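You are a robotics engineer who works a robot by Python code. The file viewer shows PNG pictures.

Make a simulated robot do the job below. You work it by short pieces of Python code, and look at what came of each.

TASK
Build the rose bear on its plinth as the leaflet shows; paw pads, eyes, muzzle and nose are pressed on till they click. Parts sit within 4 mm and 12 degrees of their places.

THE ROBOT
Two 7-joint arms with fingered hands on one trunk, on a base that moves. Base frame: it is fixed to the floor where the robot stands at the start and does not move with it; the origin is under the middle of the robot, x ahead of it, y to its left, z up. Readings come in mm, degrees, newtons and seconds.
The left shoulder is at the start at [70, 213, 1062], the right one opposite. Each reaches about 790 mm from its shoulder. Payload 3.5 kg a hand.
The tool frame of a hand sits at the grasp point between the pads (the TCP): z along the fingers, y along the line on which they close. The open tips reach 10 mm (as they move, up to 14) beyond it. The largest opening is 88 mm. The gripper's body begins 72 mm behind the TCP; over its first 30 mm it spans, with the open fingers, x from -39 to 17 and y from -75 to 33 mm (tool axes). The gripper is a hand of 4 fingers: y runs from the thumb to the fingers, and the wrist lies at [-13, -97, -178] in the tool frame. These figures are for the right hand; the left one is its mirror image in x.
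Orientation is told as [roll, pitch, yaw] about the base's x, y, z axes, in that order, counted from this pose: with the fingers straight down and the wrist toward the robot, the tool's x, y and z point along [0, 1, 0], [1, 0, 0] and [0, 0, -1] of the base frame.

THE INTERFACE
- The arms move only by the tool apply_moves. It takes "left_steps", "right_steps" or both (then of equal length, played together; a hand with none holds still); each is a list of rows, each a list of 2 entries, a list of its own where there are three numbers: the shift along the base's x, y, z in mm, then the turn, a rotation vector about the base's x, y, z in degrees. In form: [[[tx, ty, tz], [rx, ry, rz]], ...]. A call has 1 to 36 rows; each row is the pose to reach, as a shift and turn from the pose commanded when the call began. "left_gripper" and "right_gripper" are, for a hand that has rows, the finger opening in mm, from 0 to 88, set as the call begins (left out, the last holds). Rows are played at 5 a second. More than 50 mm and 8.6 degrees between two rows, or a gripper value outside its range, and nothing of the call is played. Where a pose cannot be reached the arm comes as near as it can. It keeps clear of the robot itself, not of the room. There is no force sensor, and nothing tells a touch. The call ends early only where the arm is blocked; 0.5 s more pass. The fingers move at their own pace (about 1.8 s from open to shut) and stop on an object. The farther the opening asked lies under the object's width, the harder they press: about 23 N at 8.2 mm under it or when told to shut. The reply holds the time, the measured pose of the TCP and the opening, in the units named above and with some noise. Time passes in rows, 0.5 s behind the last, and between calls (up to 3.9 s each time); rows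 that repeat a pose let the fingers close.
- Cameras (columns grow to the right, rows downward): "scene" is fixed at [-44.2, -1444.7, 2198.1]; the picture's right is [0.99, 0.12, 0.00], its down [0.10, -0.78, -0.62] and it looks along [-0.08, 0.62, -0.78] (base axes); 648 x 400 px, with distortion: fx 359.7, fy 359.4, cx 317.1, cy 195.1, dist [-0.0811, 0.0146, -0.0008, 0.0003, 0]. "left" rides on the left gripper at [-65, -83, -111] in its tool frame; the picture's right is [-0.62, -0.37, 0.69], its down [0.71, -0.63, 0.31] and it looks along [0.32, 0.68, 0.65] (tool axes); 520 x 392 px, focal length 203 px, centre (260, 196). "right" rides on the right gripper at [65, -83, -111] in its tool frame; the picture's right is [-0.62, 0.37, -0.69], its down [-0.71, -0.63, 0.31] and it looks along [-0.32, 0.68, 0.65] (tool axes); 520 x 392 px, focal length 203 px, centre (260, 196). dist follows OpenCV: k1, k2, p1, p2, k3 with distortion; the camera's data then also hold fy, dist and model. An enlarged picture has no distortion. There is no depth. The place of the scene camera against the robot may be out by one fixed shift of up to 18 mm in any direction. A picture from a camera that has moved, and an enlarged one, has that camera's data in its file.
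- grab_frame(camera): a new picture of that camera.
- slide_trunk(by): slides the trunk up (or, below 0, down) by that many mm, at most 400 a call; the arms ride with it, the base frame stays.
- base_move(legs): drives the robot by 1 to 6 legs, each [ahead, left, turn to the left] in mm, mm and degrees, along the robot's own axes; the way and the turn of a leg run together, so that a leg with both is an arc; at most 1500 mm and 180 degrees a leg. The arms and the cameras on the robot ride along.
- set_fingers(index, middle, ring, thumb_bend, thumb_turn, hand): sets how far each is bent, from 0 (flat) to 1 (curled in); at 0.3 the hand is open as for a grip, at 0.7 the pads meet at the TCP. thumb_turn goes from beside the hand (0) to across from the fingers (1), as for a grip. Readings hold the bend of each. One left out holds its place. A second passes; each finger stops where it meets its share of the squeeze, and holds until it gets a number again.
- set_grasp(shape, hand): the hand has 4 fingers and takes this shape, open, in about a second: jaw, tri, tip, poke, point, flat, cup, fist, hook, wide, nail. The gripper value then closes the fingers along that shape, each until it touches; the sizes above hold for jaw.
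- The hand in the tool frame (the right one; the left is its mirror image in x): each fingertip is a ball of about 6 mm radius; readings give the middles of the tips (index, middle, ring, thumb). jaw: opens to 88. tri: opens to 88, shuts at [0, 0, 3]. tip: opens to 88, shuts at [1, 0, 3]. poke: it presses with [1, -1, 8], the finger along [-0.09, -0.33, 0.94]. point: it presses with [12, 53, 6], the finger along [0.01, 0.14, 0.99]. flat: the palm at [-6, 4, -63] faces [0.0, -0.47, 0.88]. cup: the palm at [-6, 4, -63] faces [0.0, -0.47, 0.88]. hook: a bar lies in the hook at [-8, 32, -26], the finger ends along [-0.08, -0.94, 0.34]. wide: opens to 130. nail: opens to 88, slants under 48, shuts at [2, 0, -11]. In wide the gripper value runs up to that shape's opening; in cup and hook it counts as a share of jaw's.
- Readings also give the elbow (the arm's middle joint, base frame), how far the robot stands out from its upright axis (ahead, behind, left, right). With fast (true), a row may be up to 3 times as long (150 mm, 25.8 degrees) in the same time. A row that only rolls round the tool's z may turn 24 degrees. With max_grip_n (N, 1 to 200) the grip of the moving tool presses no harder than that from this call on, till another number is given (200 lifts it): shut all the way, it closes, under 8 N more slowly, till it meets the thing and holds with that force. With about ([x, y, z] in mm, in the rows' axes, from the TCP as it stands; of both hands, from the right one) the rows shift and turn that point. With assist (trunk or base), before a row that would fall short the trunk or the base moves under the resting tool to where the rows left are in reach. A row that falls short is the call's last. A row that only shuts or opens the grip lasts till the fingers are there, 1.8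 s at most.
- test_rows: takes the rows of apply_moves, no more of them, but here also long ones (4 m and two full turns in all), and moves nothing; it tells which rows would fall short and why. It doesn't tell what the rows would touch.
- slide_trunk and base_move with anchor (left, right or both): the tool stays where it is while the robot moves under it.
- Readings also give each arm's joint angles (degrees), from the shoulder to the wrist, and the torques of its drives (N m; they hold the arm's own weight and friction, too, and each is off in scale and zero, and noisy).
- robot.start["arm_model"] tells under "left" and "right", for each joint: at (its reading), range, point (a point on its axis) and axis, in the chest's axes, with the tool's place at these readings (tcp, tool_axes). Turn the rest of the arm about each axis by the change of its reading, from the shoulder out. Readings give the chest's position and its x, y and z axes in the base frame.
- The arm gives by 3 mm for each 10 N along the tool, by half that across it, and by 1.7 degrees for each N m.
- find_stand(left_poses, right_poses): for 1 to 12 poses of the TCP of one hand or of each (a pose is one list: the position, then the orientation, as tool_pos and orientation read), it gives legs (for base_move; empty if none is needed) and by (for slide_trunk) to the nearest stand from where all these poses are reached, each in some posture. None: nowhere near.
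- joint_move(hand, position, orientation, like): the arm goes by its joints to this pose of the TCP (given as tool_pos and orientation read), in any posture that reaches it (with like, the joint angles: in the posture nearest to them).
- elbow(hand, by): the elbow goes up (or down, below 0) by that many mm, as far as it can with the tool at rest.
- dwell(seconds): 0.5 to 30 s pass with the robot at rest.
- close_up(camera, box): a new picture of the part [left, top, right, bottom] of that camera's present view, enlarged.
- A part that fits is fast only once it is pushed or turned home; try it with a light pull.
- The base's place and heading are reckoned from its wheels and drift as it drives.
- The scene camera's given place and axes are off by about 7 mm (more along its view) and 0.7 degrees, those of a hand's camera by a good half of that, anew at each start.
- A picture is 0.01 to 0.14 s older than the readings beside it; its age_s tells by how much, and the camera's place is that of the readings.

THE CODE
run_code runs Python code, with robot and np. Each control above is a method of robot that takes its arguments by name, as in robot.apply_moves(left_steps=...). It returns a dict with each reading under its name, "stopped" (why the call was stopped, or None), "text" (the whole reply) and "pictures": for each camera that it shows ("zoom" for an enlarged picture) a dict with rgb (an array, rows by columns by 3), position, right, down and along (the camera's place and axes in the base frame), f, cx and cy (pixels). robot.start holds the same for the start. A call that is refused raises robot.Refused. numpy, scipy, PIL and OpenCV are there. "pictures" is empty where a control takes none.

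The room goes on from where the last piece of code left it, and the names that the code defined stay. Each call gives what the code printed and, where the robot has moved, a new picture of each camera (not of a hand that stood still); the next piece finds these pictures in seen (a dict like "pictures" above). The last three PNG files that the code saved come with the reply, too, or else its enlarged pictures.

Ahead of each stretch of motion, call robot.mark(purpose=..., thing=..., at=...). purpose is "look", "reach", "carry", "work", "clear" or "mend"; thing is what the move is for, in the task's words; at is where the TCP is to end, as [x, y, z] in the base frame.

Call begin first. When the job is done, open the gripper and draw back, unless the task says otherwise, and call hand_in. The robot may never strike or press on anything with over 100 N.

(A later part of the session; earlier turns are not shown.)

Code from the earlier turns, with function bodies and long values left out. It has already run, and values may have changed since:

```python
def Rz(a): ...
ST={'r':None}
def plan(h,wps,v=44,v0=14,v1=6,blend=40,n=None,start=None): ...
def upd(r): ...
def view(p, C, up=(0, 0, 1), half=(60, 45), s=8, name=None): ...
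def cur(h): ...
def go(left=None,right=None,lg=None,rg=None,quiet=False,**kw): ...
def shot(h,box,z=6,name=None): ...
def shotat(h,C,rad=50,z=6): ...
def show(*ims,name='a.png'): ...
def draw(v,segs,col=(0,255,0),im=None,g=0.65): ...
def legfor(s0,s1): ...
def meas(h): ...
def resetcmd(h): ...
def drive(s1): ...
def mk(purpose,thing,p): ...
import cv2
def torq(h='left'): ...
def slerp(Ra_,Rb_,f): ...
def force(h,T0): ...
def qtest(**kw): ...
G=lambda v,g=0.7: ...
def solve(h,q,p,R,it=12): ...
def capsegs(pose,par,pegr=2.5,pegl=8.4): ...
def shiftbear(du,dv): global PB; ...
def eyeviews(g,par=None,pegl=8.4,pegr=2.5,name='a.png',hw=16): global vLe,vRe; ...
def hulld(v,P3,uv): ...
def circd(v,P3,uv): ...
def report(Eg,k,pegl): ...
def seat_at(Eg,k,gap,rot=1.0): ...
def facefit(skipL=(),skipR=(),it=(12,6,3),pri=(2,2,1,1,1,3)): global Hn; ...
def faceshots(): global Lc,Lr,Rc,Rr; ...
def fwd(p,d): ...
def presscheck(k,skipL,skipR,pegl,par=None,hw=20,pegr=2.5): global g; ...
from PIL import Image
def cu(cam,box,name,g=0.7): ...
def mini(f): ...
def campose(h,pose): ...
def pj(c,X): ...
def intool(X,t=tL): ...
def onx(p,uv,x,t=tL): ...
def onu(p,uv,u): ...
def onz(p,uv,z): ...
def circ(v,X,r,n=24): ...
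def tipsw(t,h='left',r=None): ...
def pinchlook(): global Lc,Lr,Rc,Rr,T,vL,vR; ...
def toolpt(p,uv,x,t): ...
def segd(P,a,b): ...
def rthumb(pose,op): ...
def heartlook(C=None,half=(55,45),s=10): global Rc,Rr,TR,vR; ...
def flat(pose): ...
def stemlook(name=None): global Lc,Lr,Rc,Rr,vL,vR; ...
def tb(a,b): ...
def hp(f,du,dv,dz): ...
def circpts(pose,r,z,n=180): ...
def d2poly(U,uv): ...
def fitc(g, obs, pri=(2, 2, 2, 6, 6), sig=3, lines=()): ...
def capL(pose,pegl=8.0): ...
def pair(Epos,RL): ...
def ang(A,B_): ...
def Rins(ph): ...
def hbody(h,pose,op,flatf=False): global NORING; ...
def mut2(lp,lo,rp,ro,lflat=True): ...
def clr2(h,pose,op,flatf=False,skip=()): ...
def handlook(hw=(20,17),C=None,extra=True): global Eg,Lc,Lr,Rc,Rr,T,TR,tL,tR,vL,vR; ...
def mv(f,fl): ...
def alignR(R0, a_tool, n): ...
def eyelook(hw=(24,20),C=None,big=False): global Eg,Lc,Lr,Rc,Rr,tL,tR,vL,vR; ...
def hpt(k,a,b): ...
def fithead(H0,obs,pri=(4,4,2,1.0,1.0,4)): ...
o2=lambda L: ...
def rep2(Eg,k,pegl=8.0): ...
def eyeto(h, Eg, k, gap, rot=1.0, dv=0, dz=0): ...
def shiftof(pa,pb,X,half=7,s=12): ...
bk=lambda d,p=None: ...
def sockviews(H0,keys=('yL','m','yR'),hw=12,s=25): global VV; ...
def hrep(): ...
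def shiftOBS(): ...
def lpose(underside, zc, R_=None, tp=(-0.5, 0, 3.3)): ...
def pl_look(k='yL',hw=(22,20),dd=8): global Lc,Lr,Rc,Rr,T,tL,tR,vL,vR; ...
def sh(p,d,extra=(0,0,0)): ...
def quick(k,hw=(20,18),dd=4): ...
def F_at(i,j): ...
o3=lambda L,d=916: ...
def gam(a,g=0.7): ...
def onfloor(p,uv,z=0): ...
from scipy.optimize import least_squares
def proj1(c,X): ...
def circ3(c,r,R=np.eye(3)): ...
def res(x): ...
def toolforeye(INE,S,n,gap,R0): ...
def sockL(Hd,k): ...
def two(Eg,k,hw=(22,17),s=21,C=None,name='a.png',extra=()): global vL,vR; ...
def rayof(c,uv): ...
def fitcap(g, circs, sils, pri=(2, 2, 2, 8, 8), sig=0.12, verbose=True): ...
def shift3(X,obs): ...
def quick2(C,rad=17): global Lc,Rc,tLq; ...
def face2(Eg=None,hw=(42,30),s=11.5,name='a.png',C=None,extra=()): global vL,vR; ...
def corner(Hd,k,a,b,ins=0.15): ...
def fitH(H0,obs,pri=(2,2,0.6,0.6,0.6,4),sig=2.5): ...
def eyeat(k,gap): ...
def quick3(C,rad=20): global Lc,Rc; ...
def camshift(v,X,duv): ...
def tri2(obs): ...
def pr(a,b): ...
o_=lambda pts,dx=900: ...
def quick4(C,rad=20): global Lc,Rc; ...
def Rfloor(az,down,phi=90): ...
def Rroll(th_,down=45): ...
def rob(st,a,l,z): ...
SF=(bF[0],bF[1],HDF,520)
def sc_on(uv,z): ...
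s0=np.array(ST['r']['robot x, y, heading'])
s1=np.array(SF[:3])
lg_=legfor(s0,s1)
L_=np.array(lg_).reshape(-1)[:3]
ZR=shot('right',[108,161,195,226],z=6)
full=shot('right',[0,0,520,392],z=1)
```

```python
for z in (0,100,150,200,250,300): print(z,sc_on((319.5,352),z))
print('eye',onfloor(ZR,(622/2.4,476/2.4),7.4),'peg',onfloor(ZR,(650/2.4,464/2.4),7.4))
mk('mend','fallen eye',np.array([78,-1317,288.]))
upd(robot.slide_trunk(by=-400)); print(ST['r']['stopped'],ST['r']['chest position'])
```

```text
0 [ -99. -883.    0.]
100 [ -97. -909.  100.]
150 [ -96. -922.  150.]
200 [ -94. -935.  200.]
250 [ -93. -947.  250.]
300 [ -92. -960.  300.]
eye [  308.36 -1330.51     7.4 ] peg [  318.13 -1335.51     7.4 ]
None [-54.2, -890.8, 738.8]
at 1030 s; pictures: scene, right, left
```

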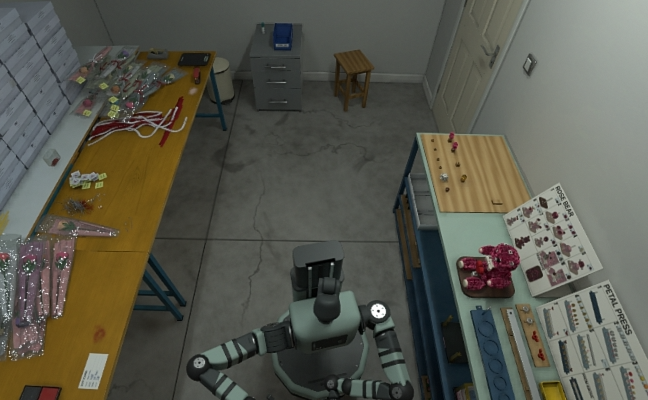

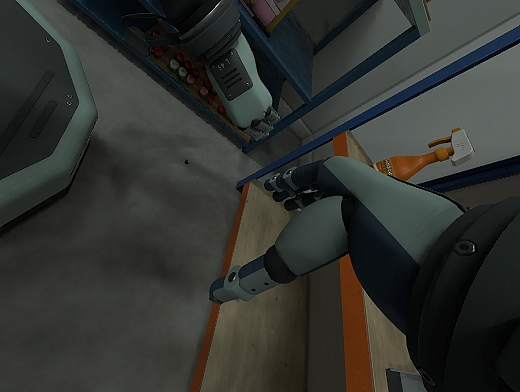

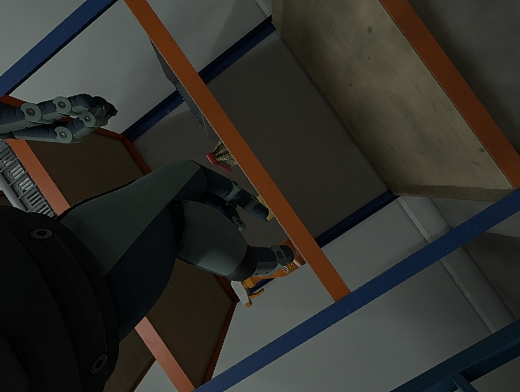

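```python
resetcmd('left'); resetcmd('right')
full2=shot('right',[0,0,520,392],z=1)
X,e=tri2([(full,(66,178)),(full2,(69,96))]); print('base screw',X,e)
X2,e2=tri2([(full,(76,183)),(full2,(98,114))]); print('base corner',X2,e2)
if max(X[2],X2[2])<260:
    upd(robot.slide_trunk(by=-220)); resetcmd('left'); resetcmd('right'); print(ST['r']['stopped'],ST['r']['chest position'],cur('left')[0])
    ZR=shotat('right',np.array([308,-1331,7.]),rad=40)
    vZ=view(ZR,np.array([308,-1331,7.]),half=(30,22),s=14); show(G(vZ),name='a.png')
```

```text
base screw [   72.44 -1081.45   264.58] [8.74, 8.74]
base corner [   86.98 -1112.96   243.06] [0.5, 0.5]
at 1033 s; pictures: 6365_zoom.png
```

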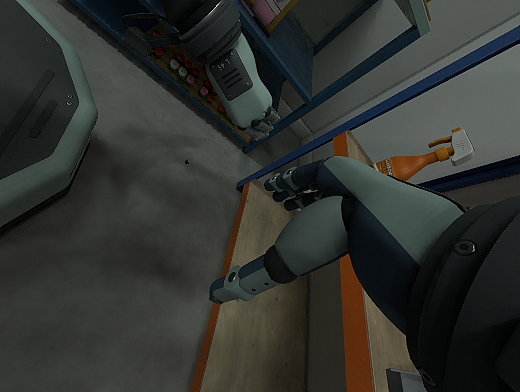

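```python
cp=campose('left',cur('left'))['position']; b=np.array([-49,-889,0]); wr_=cur('left')[0]+cur('left')[1]@np.array([13,-97,-178.])
print('cam r',np.linalg.norm((cp-b)[:2]),cp[2]-205,'wrist r',np.linalg.norm((wr_-b)[:2]),wr_[2]-205)
upd(robot.slide_trunk(by=-205)); resetcmd('left'); resetcmd('right'); print(ST['r']['stopped'],ST['r']['chest position'],cur('left')[0])
ZR=shotat('right',np.array([308,-1331,7.]),rad=40)
vZ=view(ZR,np.array([308,-1331,7.]),half=(30,22),s=14); show(G(vZ),name='a.png')
```

```text
cam r 298.5345695435481 281.12502185761366 wrist r 260.61995981554713 377.40191194571344
None [-53.2, -888.9, 535.7] [   83.04 -1317.6    304.39]
at 1040 s; pictures: scene, right, left, a.png
```

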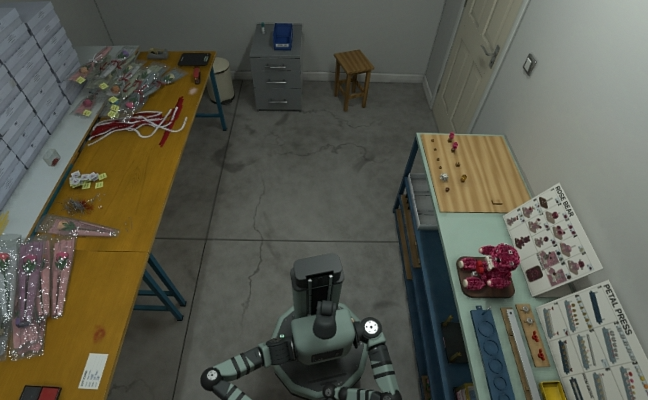

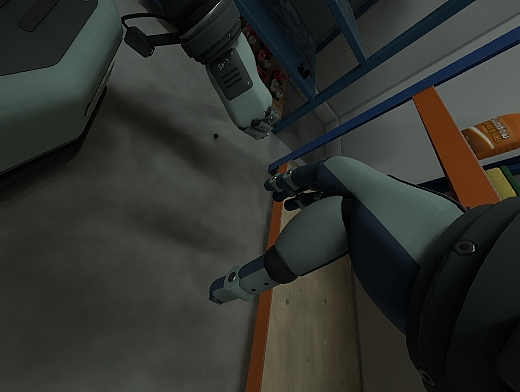

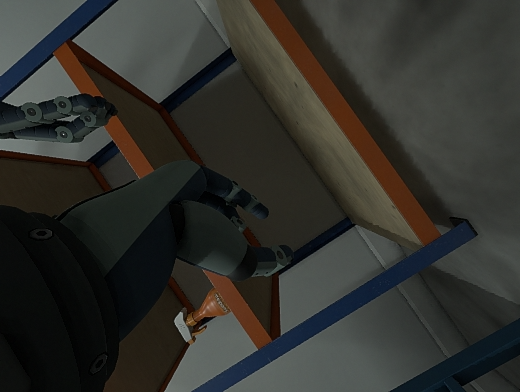

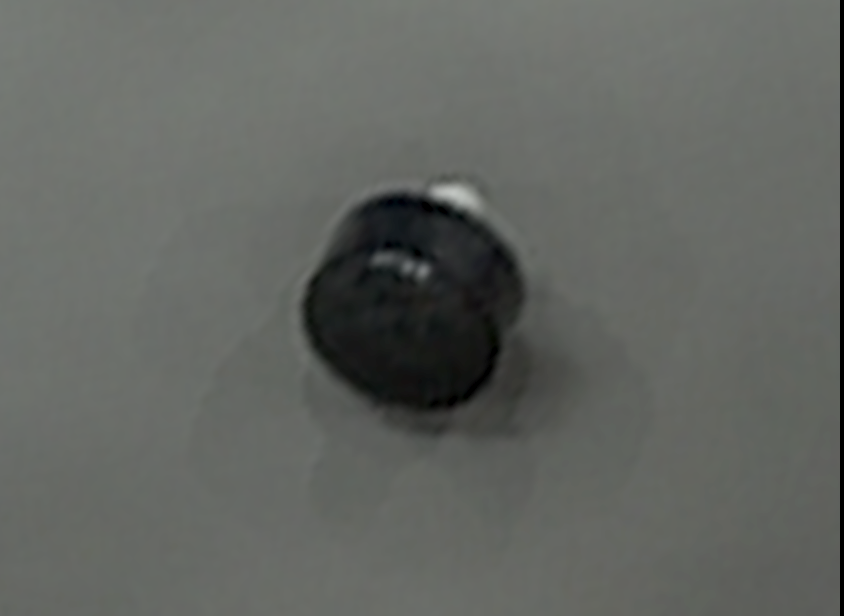

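```python
def floorpose(x,y,az,z=7.36):
    a=np.array([np.cos(np.radians(az)),np.sin(np.radians(az)),0]); up=np.array([0,0,1.]); return (np.array([x,y,z]),np.column_stack([up,np.cross(-a,up),-a]))
def fitfloor(x0,circs,sils=(),sig=0.15,freez=False):
    def res(x):
        c,R=floorpose(*x[:3],z=x[3]); out=[]
        for v,z,r,pts in circs:
            P=circ3(c+R[:,2]*z,r,R)-v['position']
            for o in pts: out.append(np.min(np.linalg.norm(np.cross(P,rayof(v,o)),axis=1))/sig)
        for v,r,pts in sils:
            for o in pts:
                m=np.cross(rayof(v,o),R[:,2]); m/=np.linalg.norm(m); out.append((abs((v['position']-c)@m)-r)/sig)
        return np.r_[out,(x[3]-7.36)/(3 if freez else 0.01)]
    s=least_squares(res,np.array(list(x0)+[7.36],float)[:4],x_scale=[1,1,4,1],loss='soft_l1'); print(np.round(s.x,2),np.round(s.fun,1)); return s.x
xf=fitfloor([311,-1332,-28],[(vZ,0,7.36,[(345,210),(390,190),(440,198),(500,238),(524,290),(515,320)]),(vZ,6.6,7.36,[(305,300),(335,258),(380,248),(450,268),(495,325),(495,370),(460,403),(410,408)])])
EA=floorpose(*xf[:3]); show(draw(vZ,capL(EA)),name='a.png')
def pickpose(EA,zc=5.0,tp=(-0.3,0.3,3.6),down=45,up=0.5):
    a=-EA[1][:,2]; R=Rfloor(np.degrees(np.arctan2(a[1],a[0])),down)
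    return (EA[0]-a*zc+[0,0,up]-R@np.array(tp),R)
PK=pickpose(EA); HOV=(PK[0]-PK[1][:,2]*25+[0,0,22],PK[1])
cL=cur('left')
rows=plan('left',[(cL[0]*0.45+HOV[0]*0.55+[0,-10,25],slerp(cL[1],HOV[1],0.6)),(HOV[0]+[-8,4,40],HOV[1]),HOV])
print(len(rows),qtest(left=rows+[PK]))
```

```text
[  311.55 -1332.02   -25.61     7.36] [ 0.1  0.6  0.7  1.6  0.3  0.1  1.4  0.2  1.   1.8  0.1  0.1  0.6  0.5 -0. ]
11 (True, 'test: every row is in reach')
at 1042 s; pictures: scene, a.png
```

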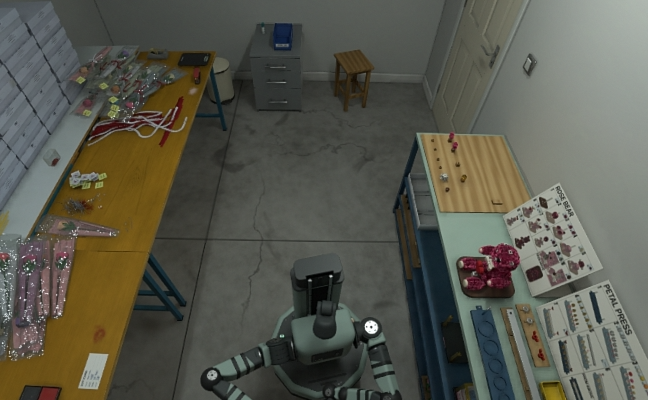

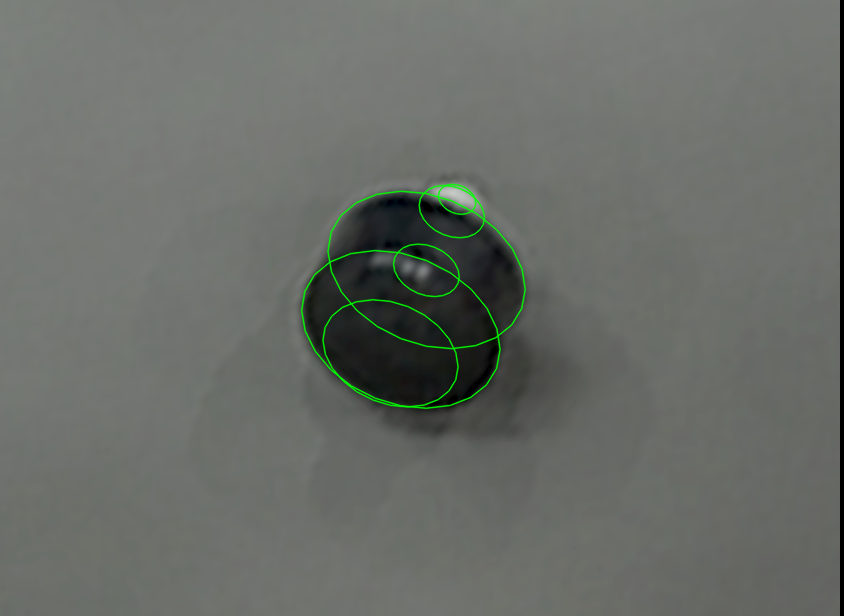

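```python
mk('mend','fallen eye',HOV[0])
go(left=rows,lg=28,max_grip_n=8)
print(ST['r']['left_elbow'])
Lc=shotat('left',EA[0],rad=40); Rc=shotat('right',EA[0]+[0,0,20],rad=50)
vL=view(Lc,EA[0]+[0,0,2],half=(22,18),s=21); vR=view(Rc,EA[0]+[-8,0,15],half=(45,38),s=10)
show(np.vstack([G(vL),draw(vL,capL(EA))]),np.vstack([G(vR),draw(vR,capL(EA))]),name='a.png'); print(vL['rgb'].shape)
```

```text
t 1046.4 left [  288.49 -1322.94    50.4 ] [45.2, 0.0, -115.8] err [-0.63 -2.01  0.1 ] [-0.09 -0.18  0.08] open 26.4 q [67, 29, 45, 87, -22, 55, -130] chest 535.7
[369.2, -1068.4, 411.8]
(756, 924, 3)
at 1048 s; pictures: scene, left, a.png
```

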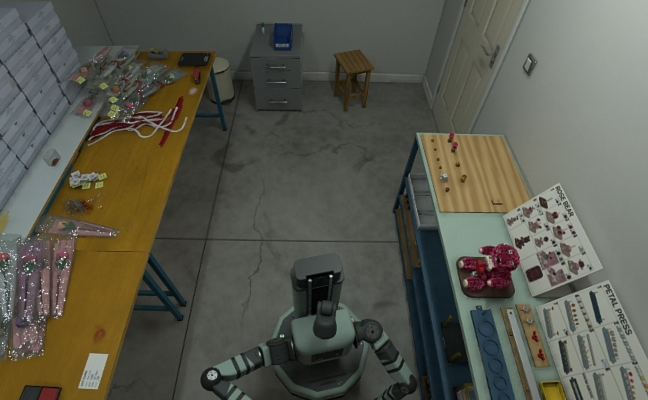

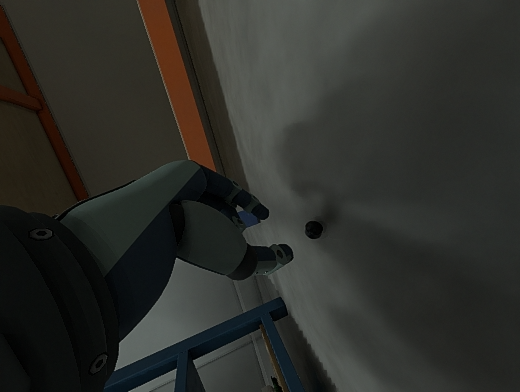

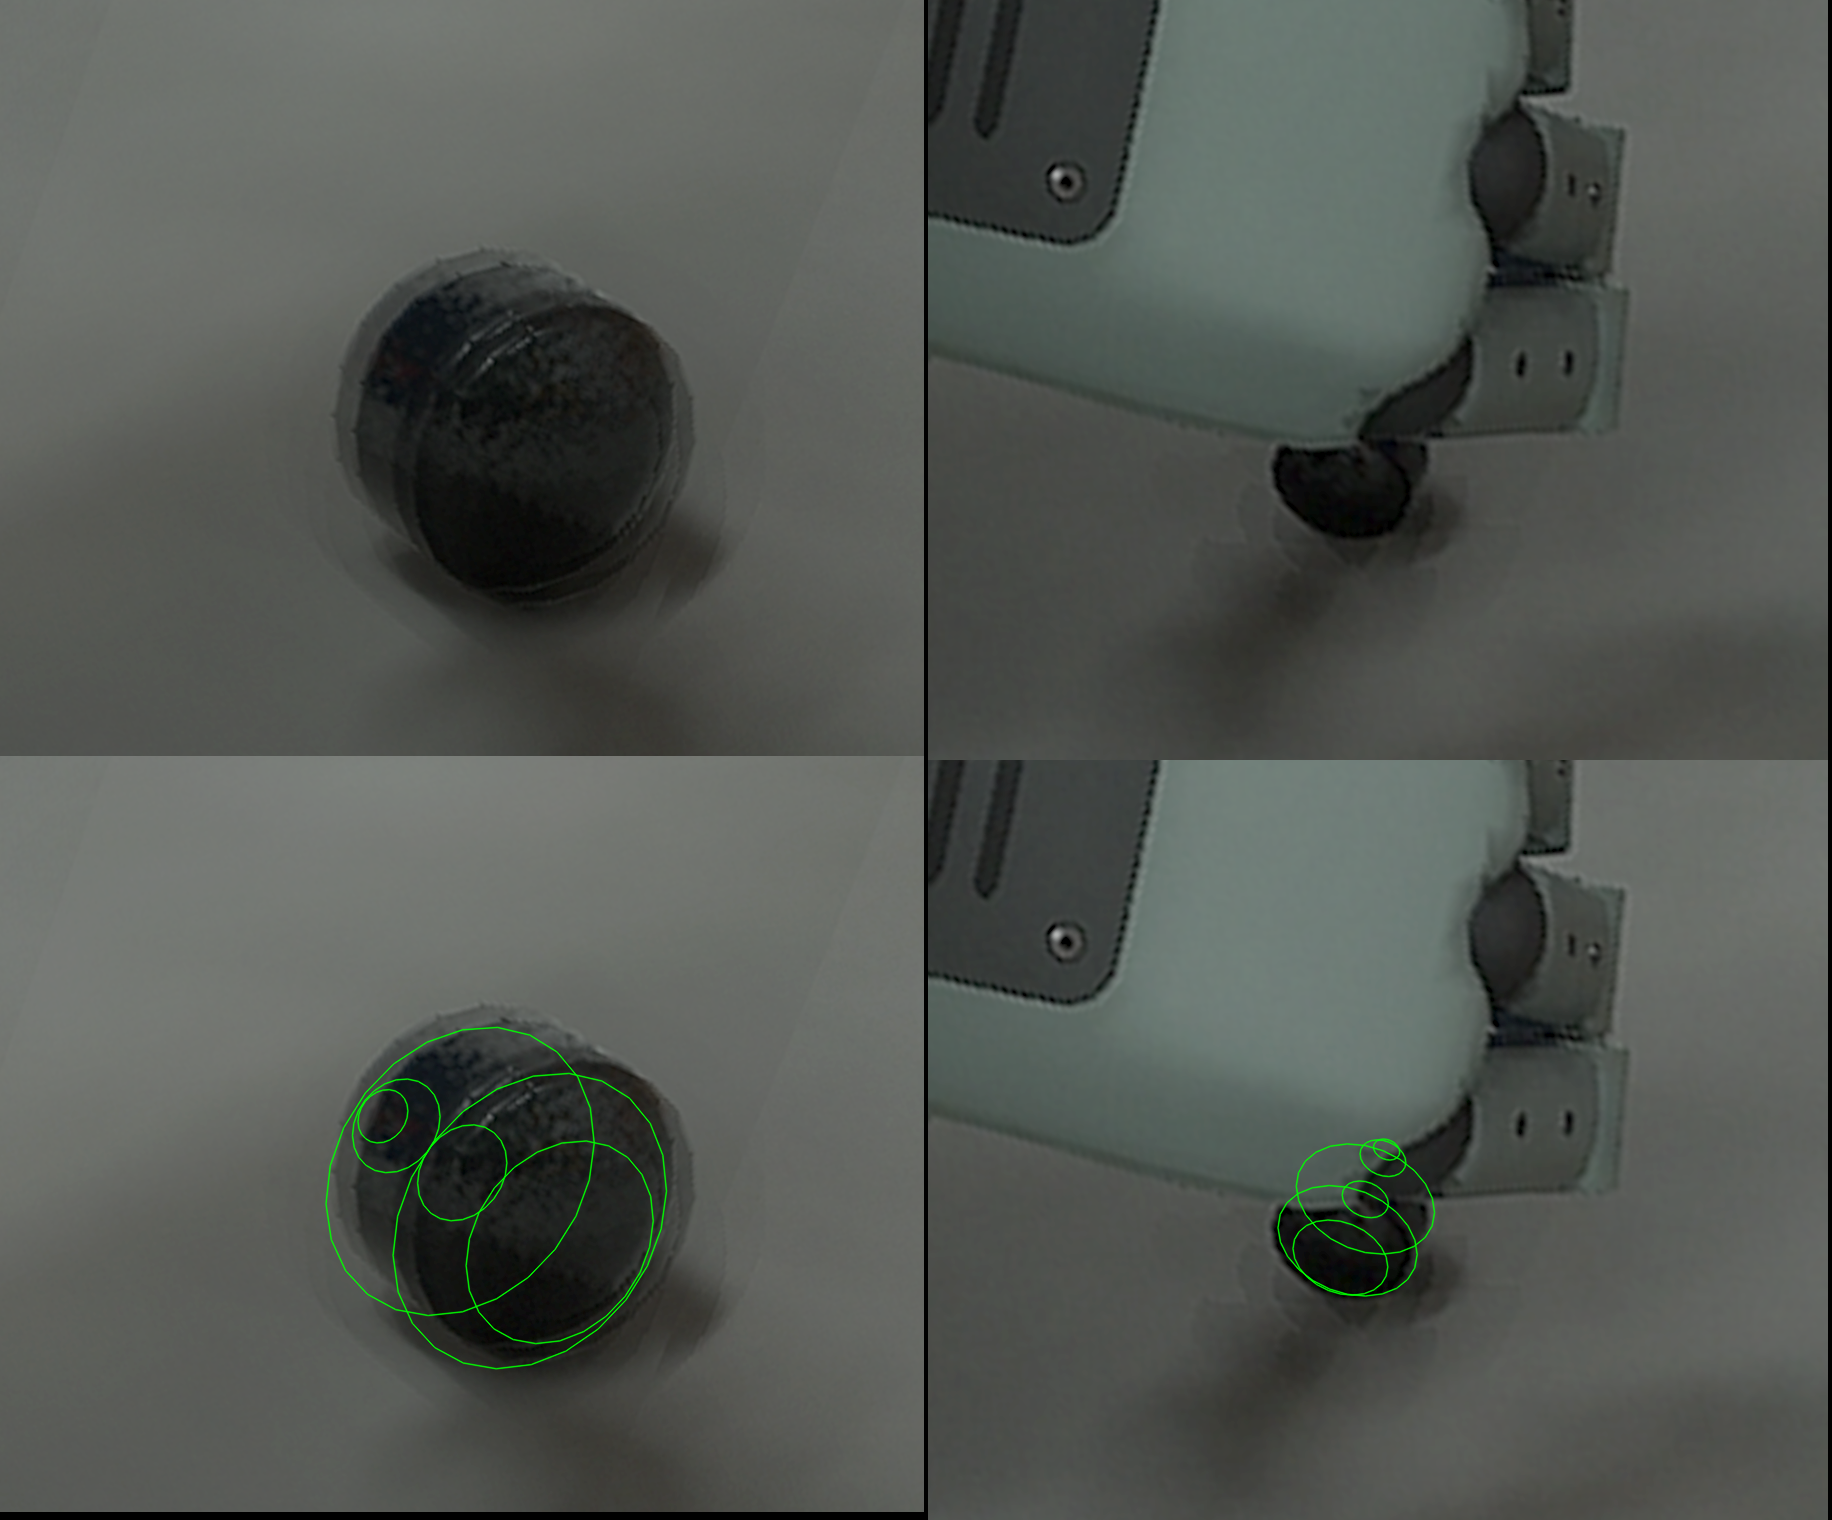

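```python
def one(h,C,n=2):
    c=campose(h,meas(h)); u,v,_=pj(c,C); l=int(np.clip(u-43.5,0,433)); t=int(np.clip(v-32.5,0,326))
    ps=[shot(h,[l,t,l+86,t+65],z=6) for i in range(n)]
    q=dict(ps[-1]); 
    if all(p['rgb'].shape==q['rgb'].shape for p in ps): q['rgb']=np.mean([p['rgb'] for p in ps],0).astype(np.uint8)
    return q
Lc=one('left',EA[0])
vL=view(Lc,EA[0]+[0,0,1],half=(15,14),s=32)
show(gam(vL['rgb'],0.45),draw(vL,capL(EA)),name='a.png'); print(vL['rgb'].shape,Lc['tool'][0],meas('left')[0],cur('left')[0])
```

```text
(896, 960, 3) [  288.73 -1322.39    50.27] [  288.49 -1322.94    50.4 ] [  289.13 -1320.94    50.3 ]
at 1051 s; pictures: a.png
```

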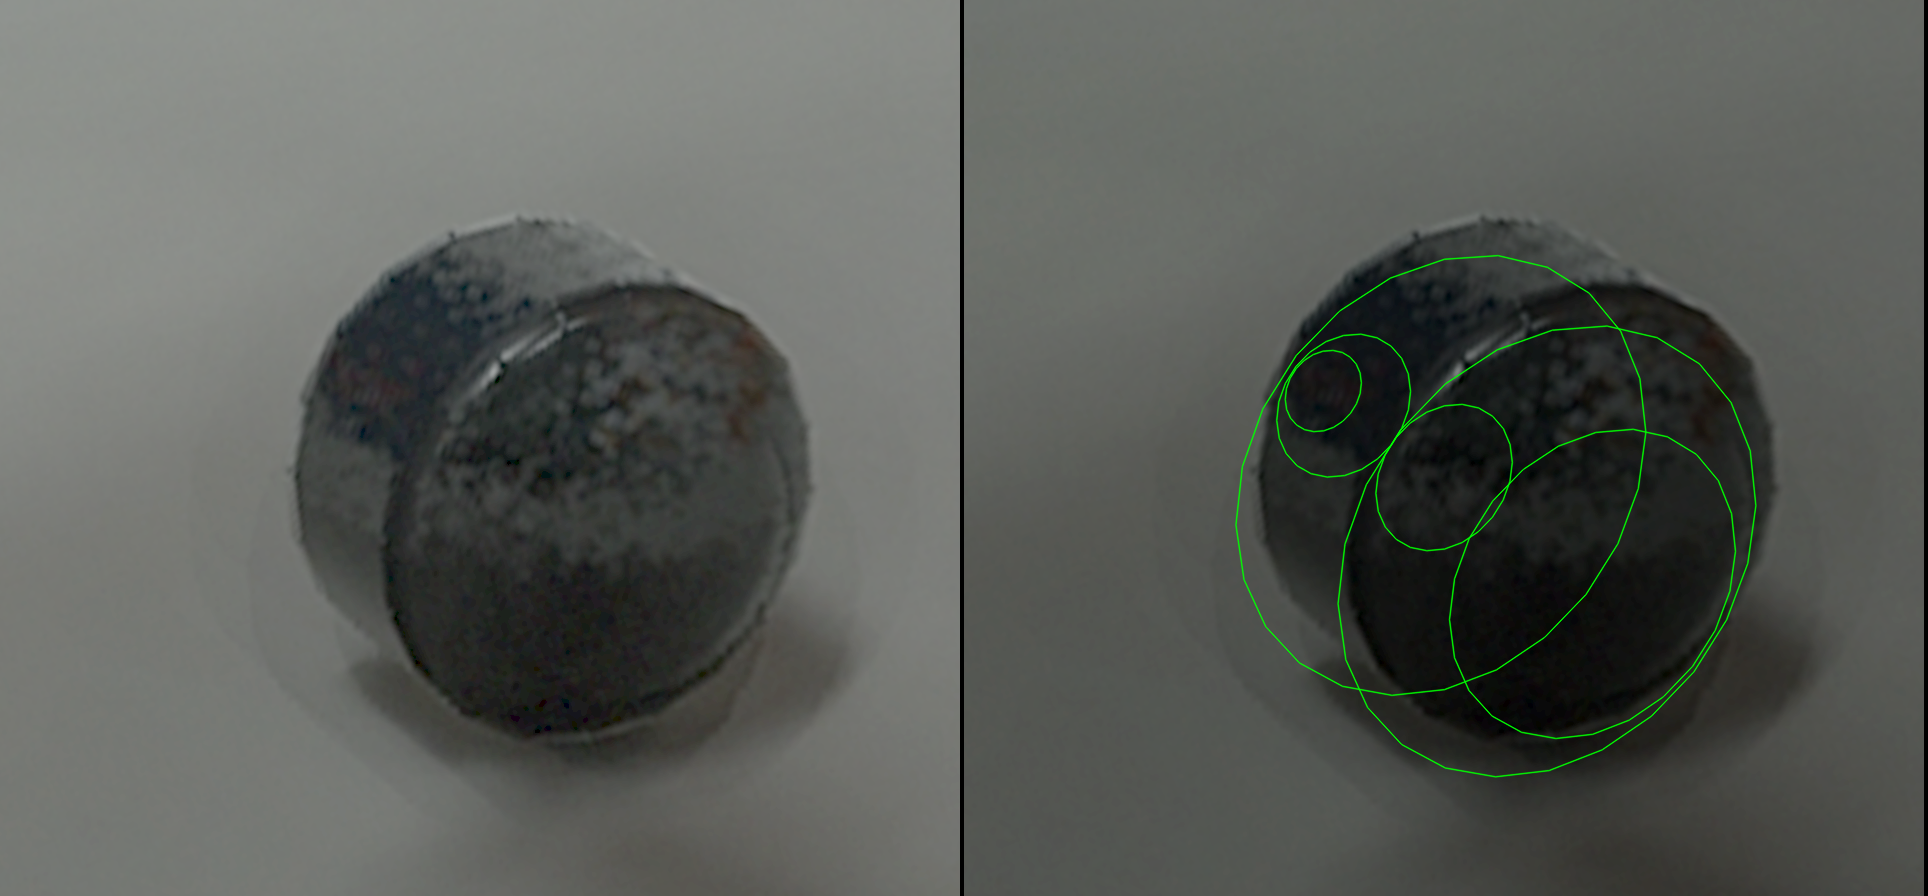

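```python
c1=[(vL,0,7.36,[(520,217),(452,236),(386,275),(335,332),(303,400),(293,472),(302,545)]),
    (vL,6.6,7.36,[(738,306),(788,358),(808,425),(809,490),(795,555),(764,612),(570,738),(505,735),(455,705),(412,660),(388,600),(385,530),(403,465),(556,303),(620,283)])]
xa=fitfloor(xf[:3],c1,sig=0.1); xb=fitfloor(xa[:3],c1,sig=0.1,freez=True)
EA=floorpose(*xa[:3]); show(draw(vL,capL(EA)),draw(vL,capL(floorpose(*xb[:3],z=xb[3]))),name='a.png')
vL1=vL; tool1=Lc['tool']
```

```text
[  312.74 -1335.1    -29.03     7.36] [0.6 0.4 1.2 1.3 1.  0.3 1.3 3.3 3.  1.2 0.7 1.2 0.8 2.1 2.9 0.7 0.4 0.1 0.1 0.7 0.6 1.9 0.1]
[  311.03 -1332.51   -27.89     8.7 ] [0.8 0.8 0.1 0.2 0.2 1.  0.2 1.6 1.2 0.4 0.7 0.1 0.5 0.6 1.5 0.3 0.1 0.3 0.4 0.1 0.1 0.9 0.4]
at 1051 s; pictures: a.png
```

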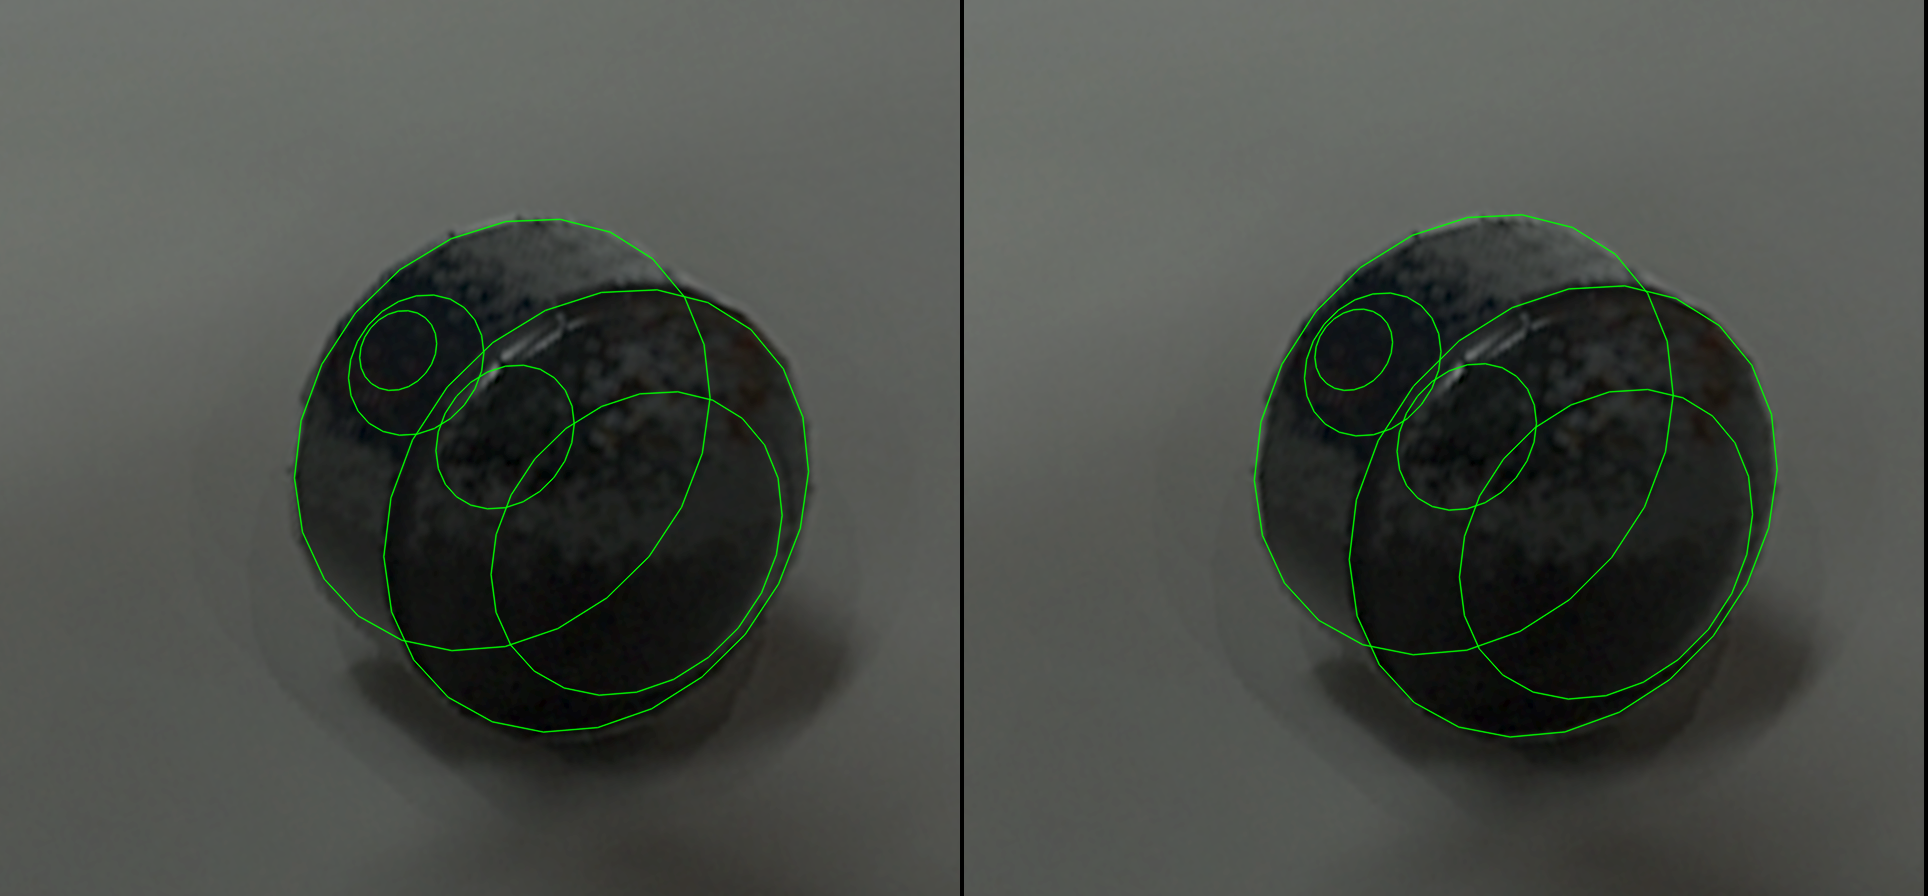

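```python
EA=floorpose(311.5,-1333.2,-28,z=8.3)
PK=pickpose(EA)
errL=tool1[0]-cur('left')[0]; print(errL)
t1=(PK[0]+[0,0,9]-errL,PK[1])
mk('mend','fallen eye',PK[0])
go(left=plan('left',[t1],v=16,v0=10,v1=4))
robot.dwell(seconds=0.6) if False else None
_=one('left',EA[0],n=1)
Lc=one('left',EA[0]); tool2=Lc['tool']
vL=view(Lc,EA[0]+[0,0,3],half=(19,16),s=25); tp_=tipsw(tool2)
show(gam(vL['rgb'],0.45),draw(vL,capL(EA)+circ(vL,tp_[0],5.6)+circ(vL,tp_[3],7)),name='a.png'); print(vL['rgb'].shape,tool2[0],meas('left')[0],cur('left')[0])
```

```text
[-0.4  -1.45 -0.03]
t 1052.3 left [  305.42 -1328.67    18.4 ] [45.1, 0.2, -118.1] err [-0.14 -0.62 -2.18] [ 0.13 -0.18  0.16] open 26.4 q [63, 27, 44, 78, -24, 48, -129] chest 535.0
(800, 950, 3) [  304.95 -1327.91    19.86] [  305.42 -1328.67    18.4 ] [  305.56 -1328.05    20.58]
at 1054 s; pictures: scene, left, a.png
```

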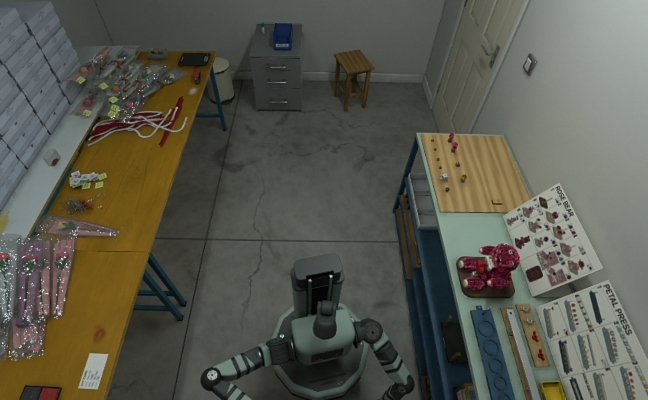

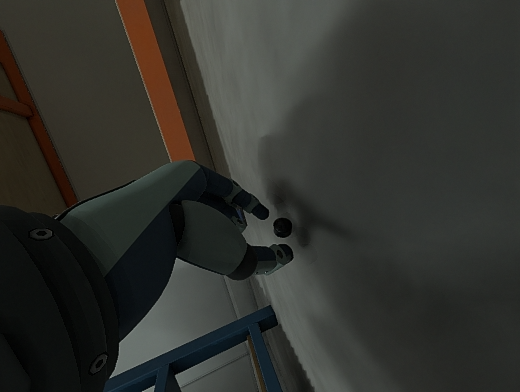

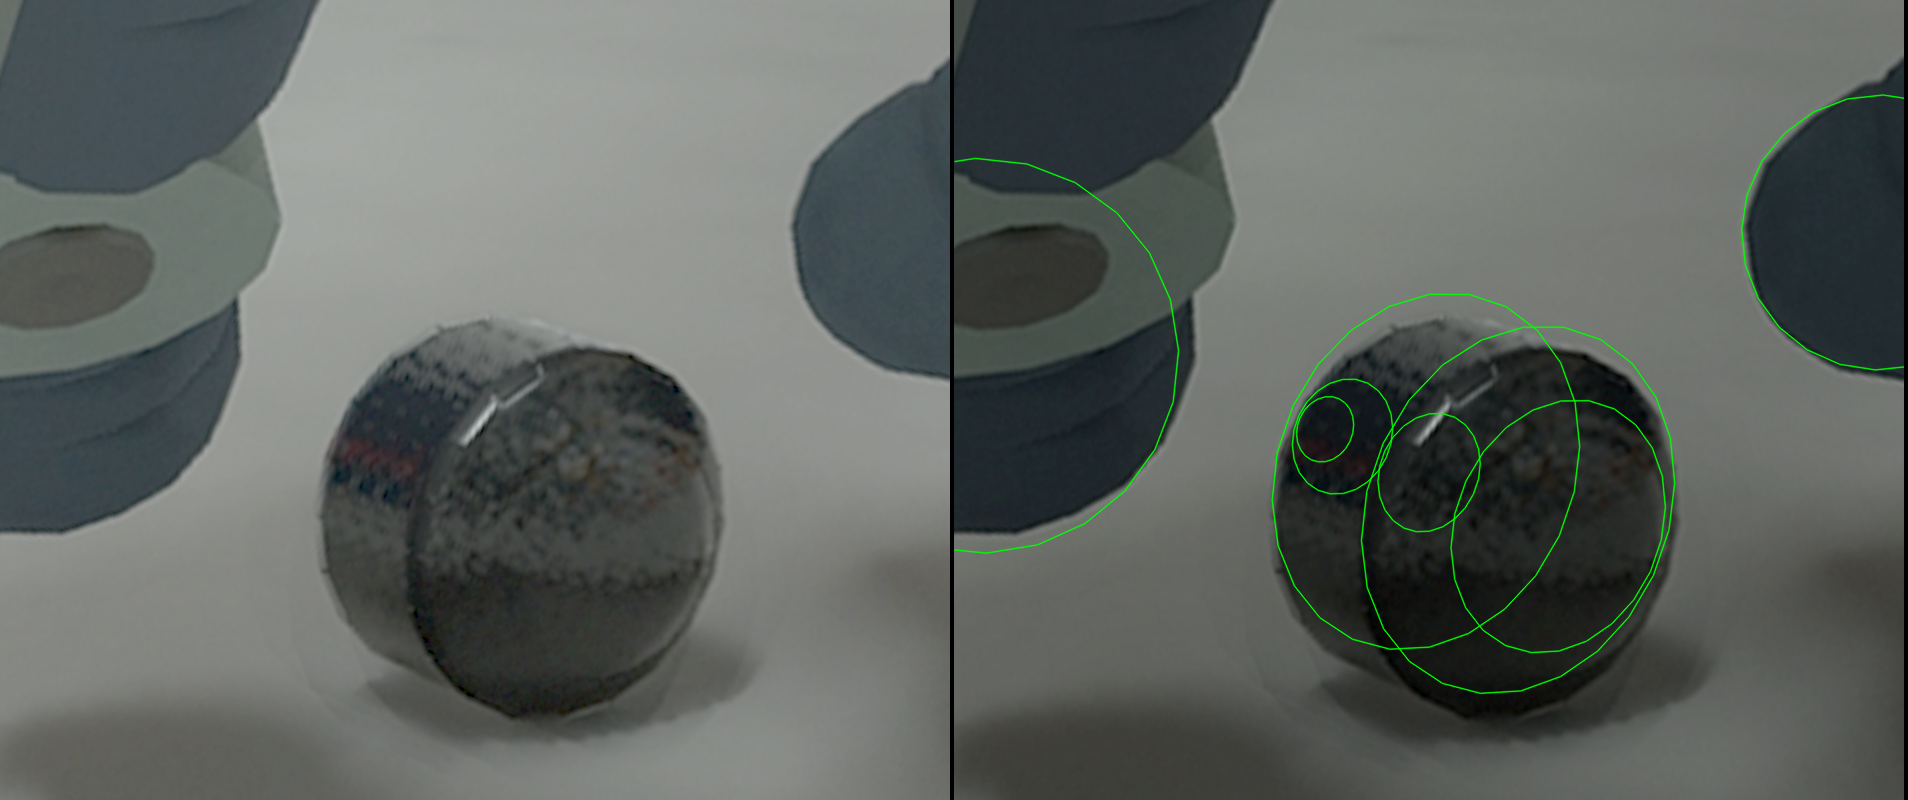

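```python
c2=[(vL,0,7.36,[(497,318),(440,326),(393,362),(352,405),(328,458),(320,516),(325,570),(345,618)]),
    (vL,6.6,7.36,[(580,347),(632,356),(680,388),(705,425),(722,480),(723,520),(712,578),(607,702),(555,718),(515,716),(470,695),(430,655),(413,600),(408,535)])]
xc=fitfloor([311.5,-1333.2,-28],c2,sig=0.1,freez=True)
E2_=floorpose(*xc[:3],z=xc[3]); print('in tool',(E2_[0]-tool2[0])@tool2[1])
print('view1 in tool1 ->',(floorpose(*xb[:3],z=xb[3])[0]-tool2[0])@tool2[1])
show(draw(vL,capL(E2_)),name='a.png')
```

```text
[  311.03 -1332.54   -28.32     7.54] [0.9 0.7 1.2 0.4 0.3 0.4 0.  0.5 1.1 0.1 0.4 0.5 0.1 0.2 0.6 0.1 0.1 0.1 0.8 0.3 0.8 0.6 0.1]
in tool [-3.39  1.29 14.03]
view1 in tool1 -> [-2.59  1.25 13.2 ]
at 1054 s; pictures: a.png
```

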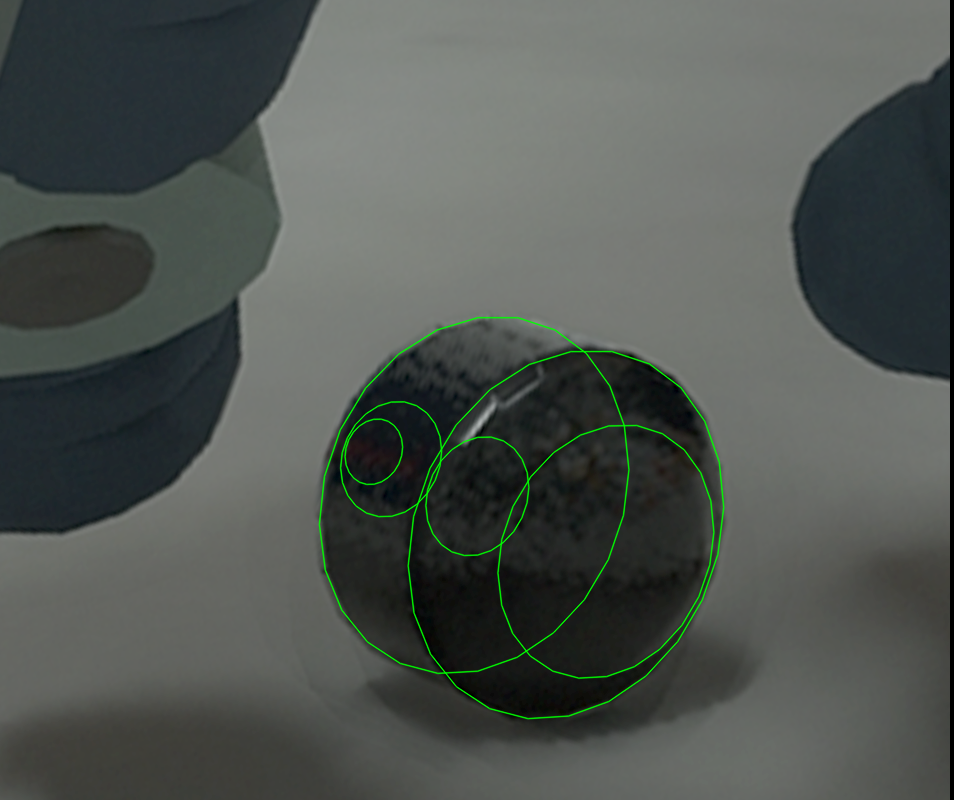

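```python
EA=floorpose(311.4,-1333.3,-28.3,z=7.3)
PK=pickpose(EA,zc=4.7,up=0.0,tp=(-0.3,0.3,3.5))
dl=PK[0]-tool2[0]; print(dl)
cL=cur('left'); T0L=torq('left')
go(left=[(cL[0]+dl*[1,1,0.45],cL[1]),(cL[0]+dl*[1,1,0.85],cL[1]),(cL[0]+dl,cL[1])],lg=22)
print(force('left',T0L))
_=one('left',EA[0],n=1)
Lc=one('left',EA[0]); tool3=Lc['tool']
vL=view(Lc,EA[0]+[0,0,0],half=(19,16),s=25); tp_=tipsw(tool3)
show(gam(vL['rgb'],0.45),draw(vL,capL(EA)+circ(vL,tp_[0],5.6)+circ(vL,tp_[3],6.5)),name='a.png'); print(tool3[0],meas('left')[0],cur('left')[0],PK[0],ST['r']['left_fingertips'])
```

```text
[ 0.46 -1.82 -9.87]
t 1057.1 left [  306.03 -1330.76     8.8 ] [45.1, 0.1, -118.1] err [ 0.01 -0.89 -1.91] [ 0.04 -0.14  0.16] open 22.5 q [62, 26, 44, 74, -23, 46, -128] chest 535.1
[-0.3 -1.8 -2.8]
[  305.71 -1330.88     9.48] [  306.03 -1330.76     8.8 ] [  306.02 -1329.87    10.71] [  305.41 -1329.73     9.99] [[-0.5, 17.7, 2.9], [6.7, -2.6, -39.7], [21.0, -6.0, -46.2], [0.1, -18.2, 3.3]]
at 1059 s; pictures: scene, left, a.png
```

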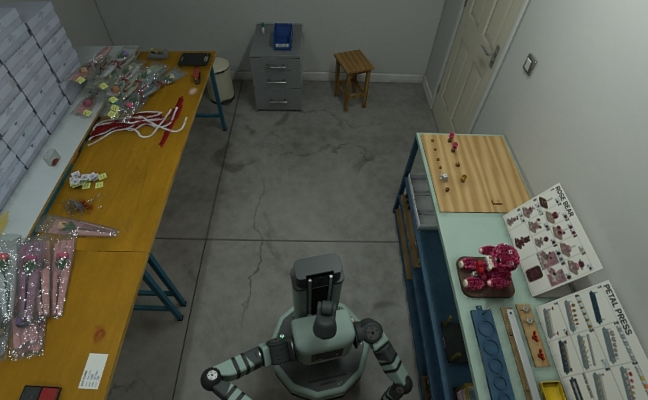

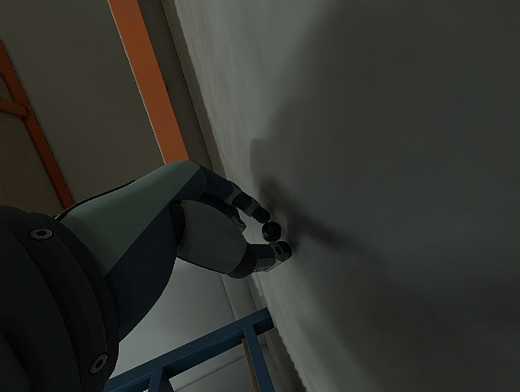

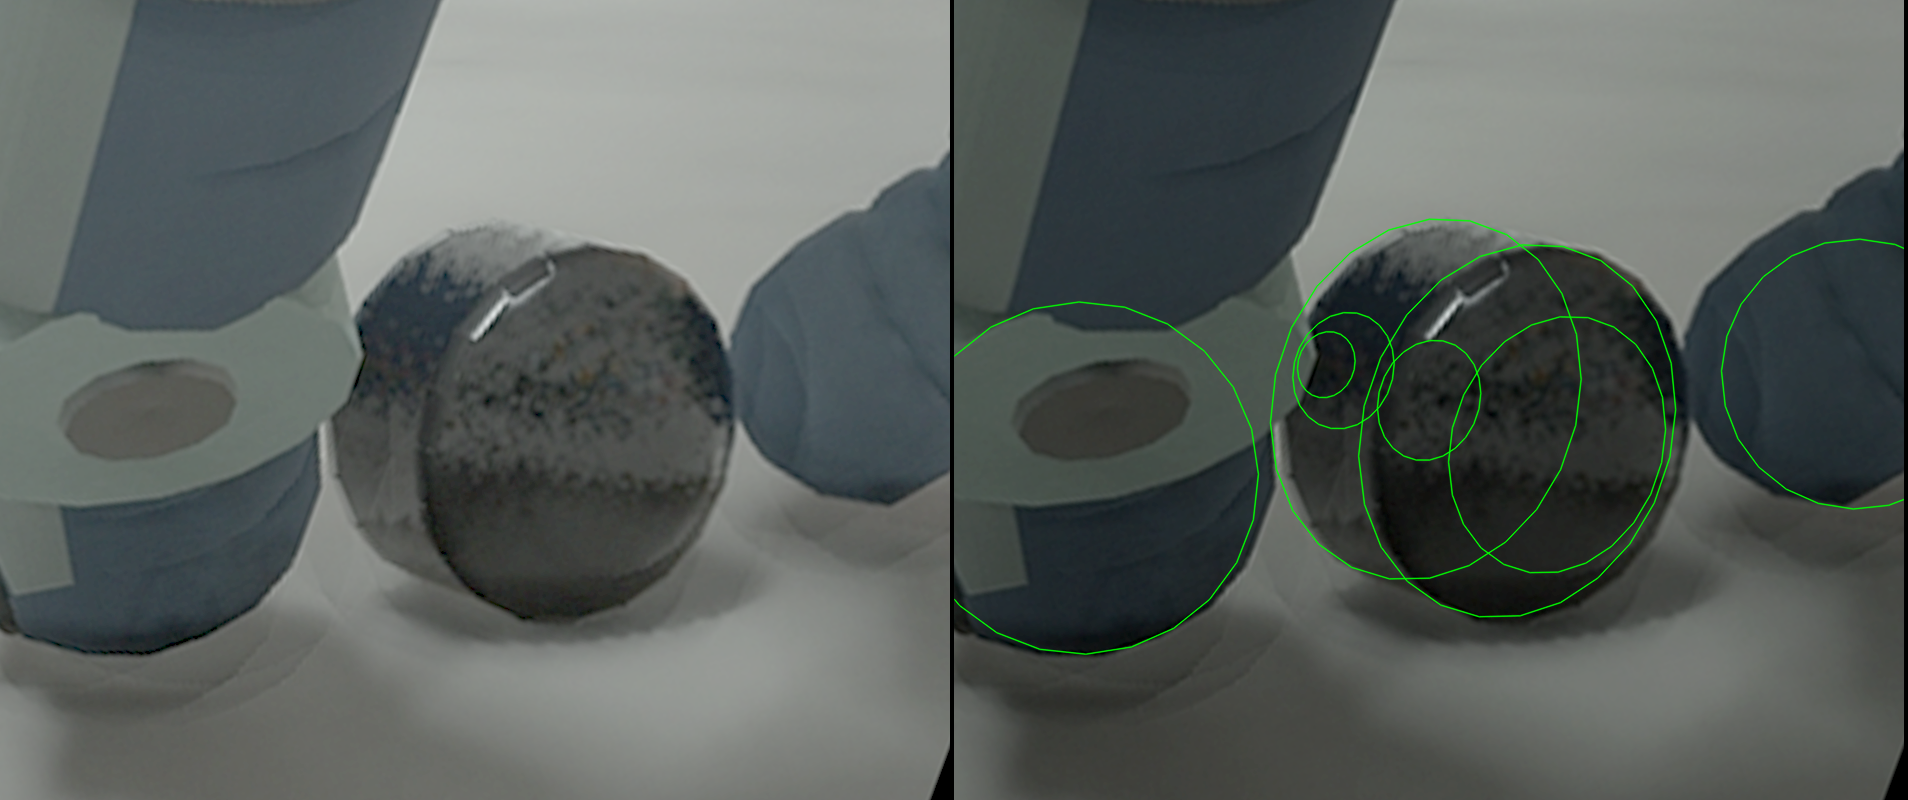

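```python
cL=cur('left'); a_=-EA[1][:,2]
t2=(cL[0]-a_*0.8+[0,0,-0.1],cL[1])
go(left=[t2],lg=0,max_grip_n=4)
print(ST['r']['left_fingertips'])
_=one('left',EA[0],n=1)
Lc=one('left',EA[0]); tool4=Lc['tool']
vL=view(Lc,EA[0]+[0,0,0],half=(19,16),s=25); tp_=tipsw(tool4)
show(gam(vL['rgb'],0.45),draw(vL,capL(EA)+circ(vL,tp_[0],5.6)+circ(vL,tp_[3],6.5)),name='a.png'); print(tool4[0],meas('left')[0],cur('left')[0])
```

```text
t 1062.2 left [  305.53 -1330.57    10.  ] [45.1, 0.1, -118.1] err [ 0.21 -1.08 -0.61] [ 0.04 -0.14  0.16] open 11.2 q [62, 26, 44, 74, -24, 46, -128] chest 535.1
[[0.2, 12.3, 2.8], [7.3, -3.1, -42.7], [21.4, -6.6, -48.4], [-0.2, -12.5, 3.0]]
[  305.02 -1329.42     9.73] [  305.53 -1330.57    10.  ] [  305.32 -1329.49    10.61]
at 1064 s; pictures: scene, left, a.png
```

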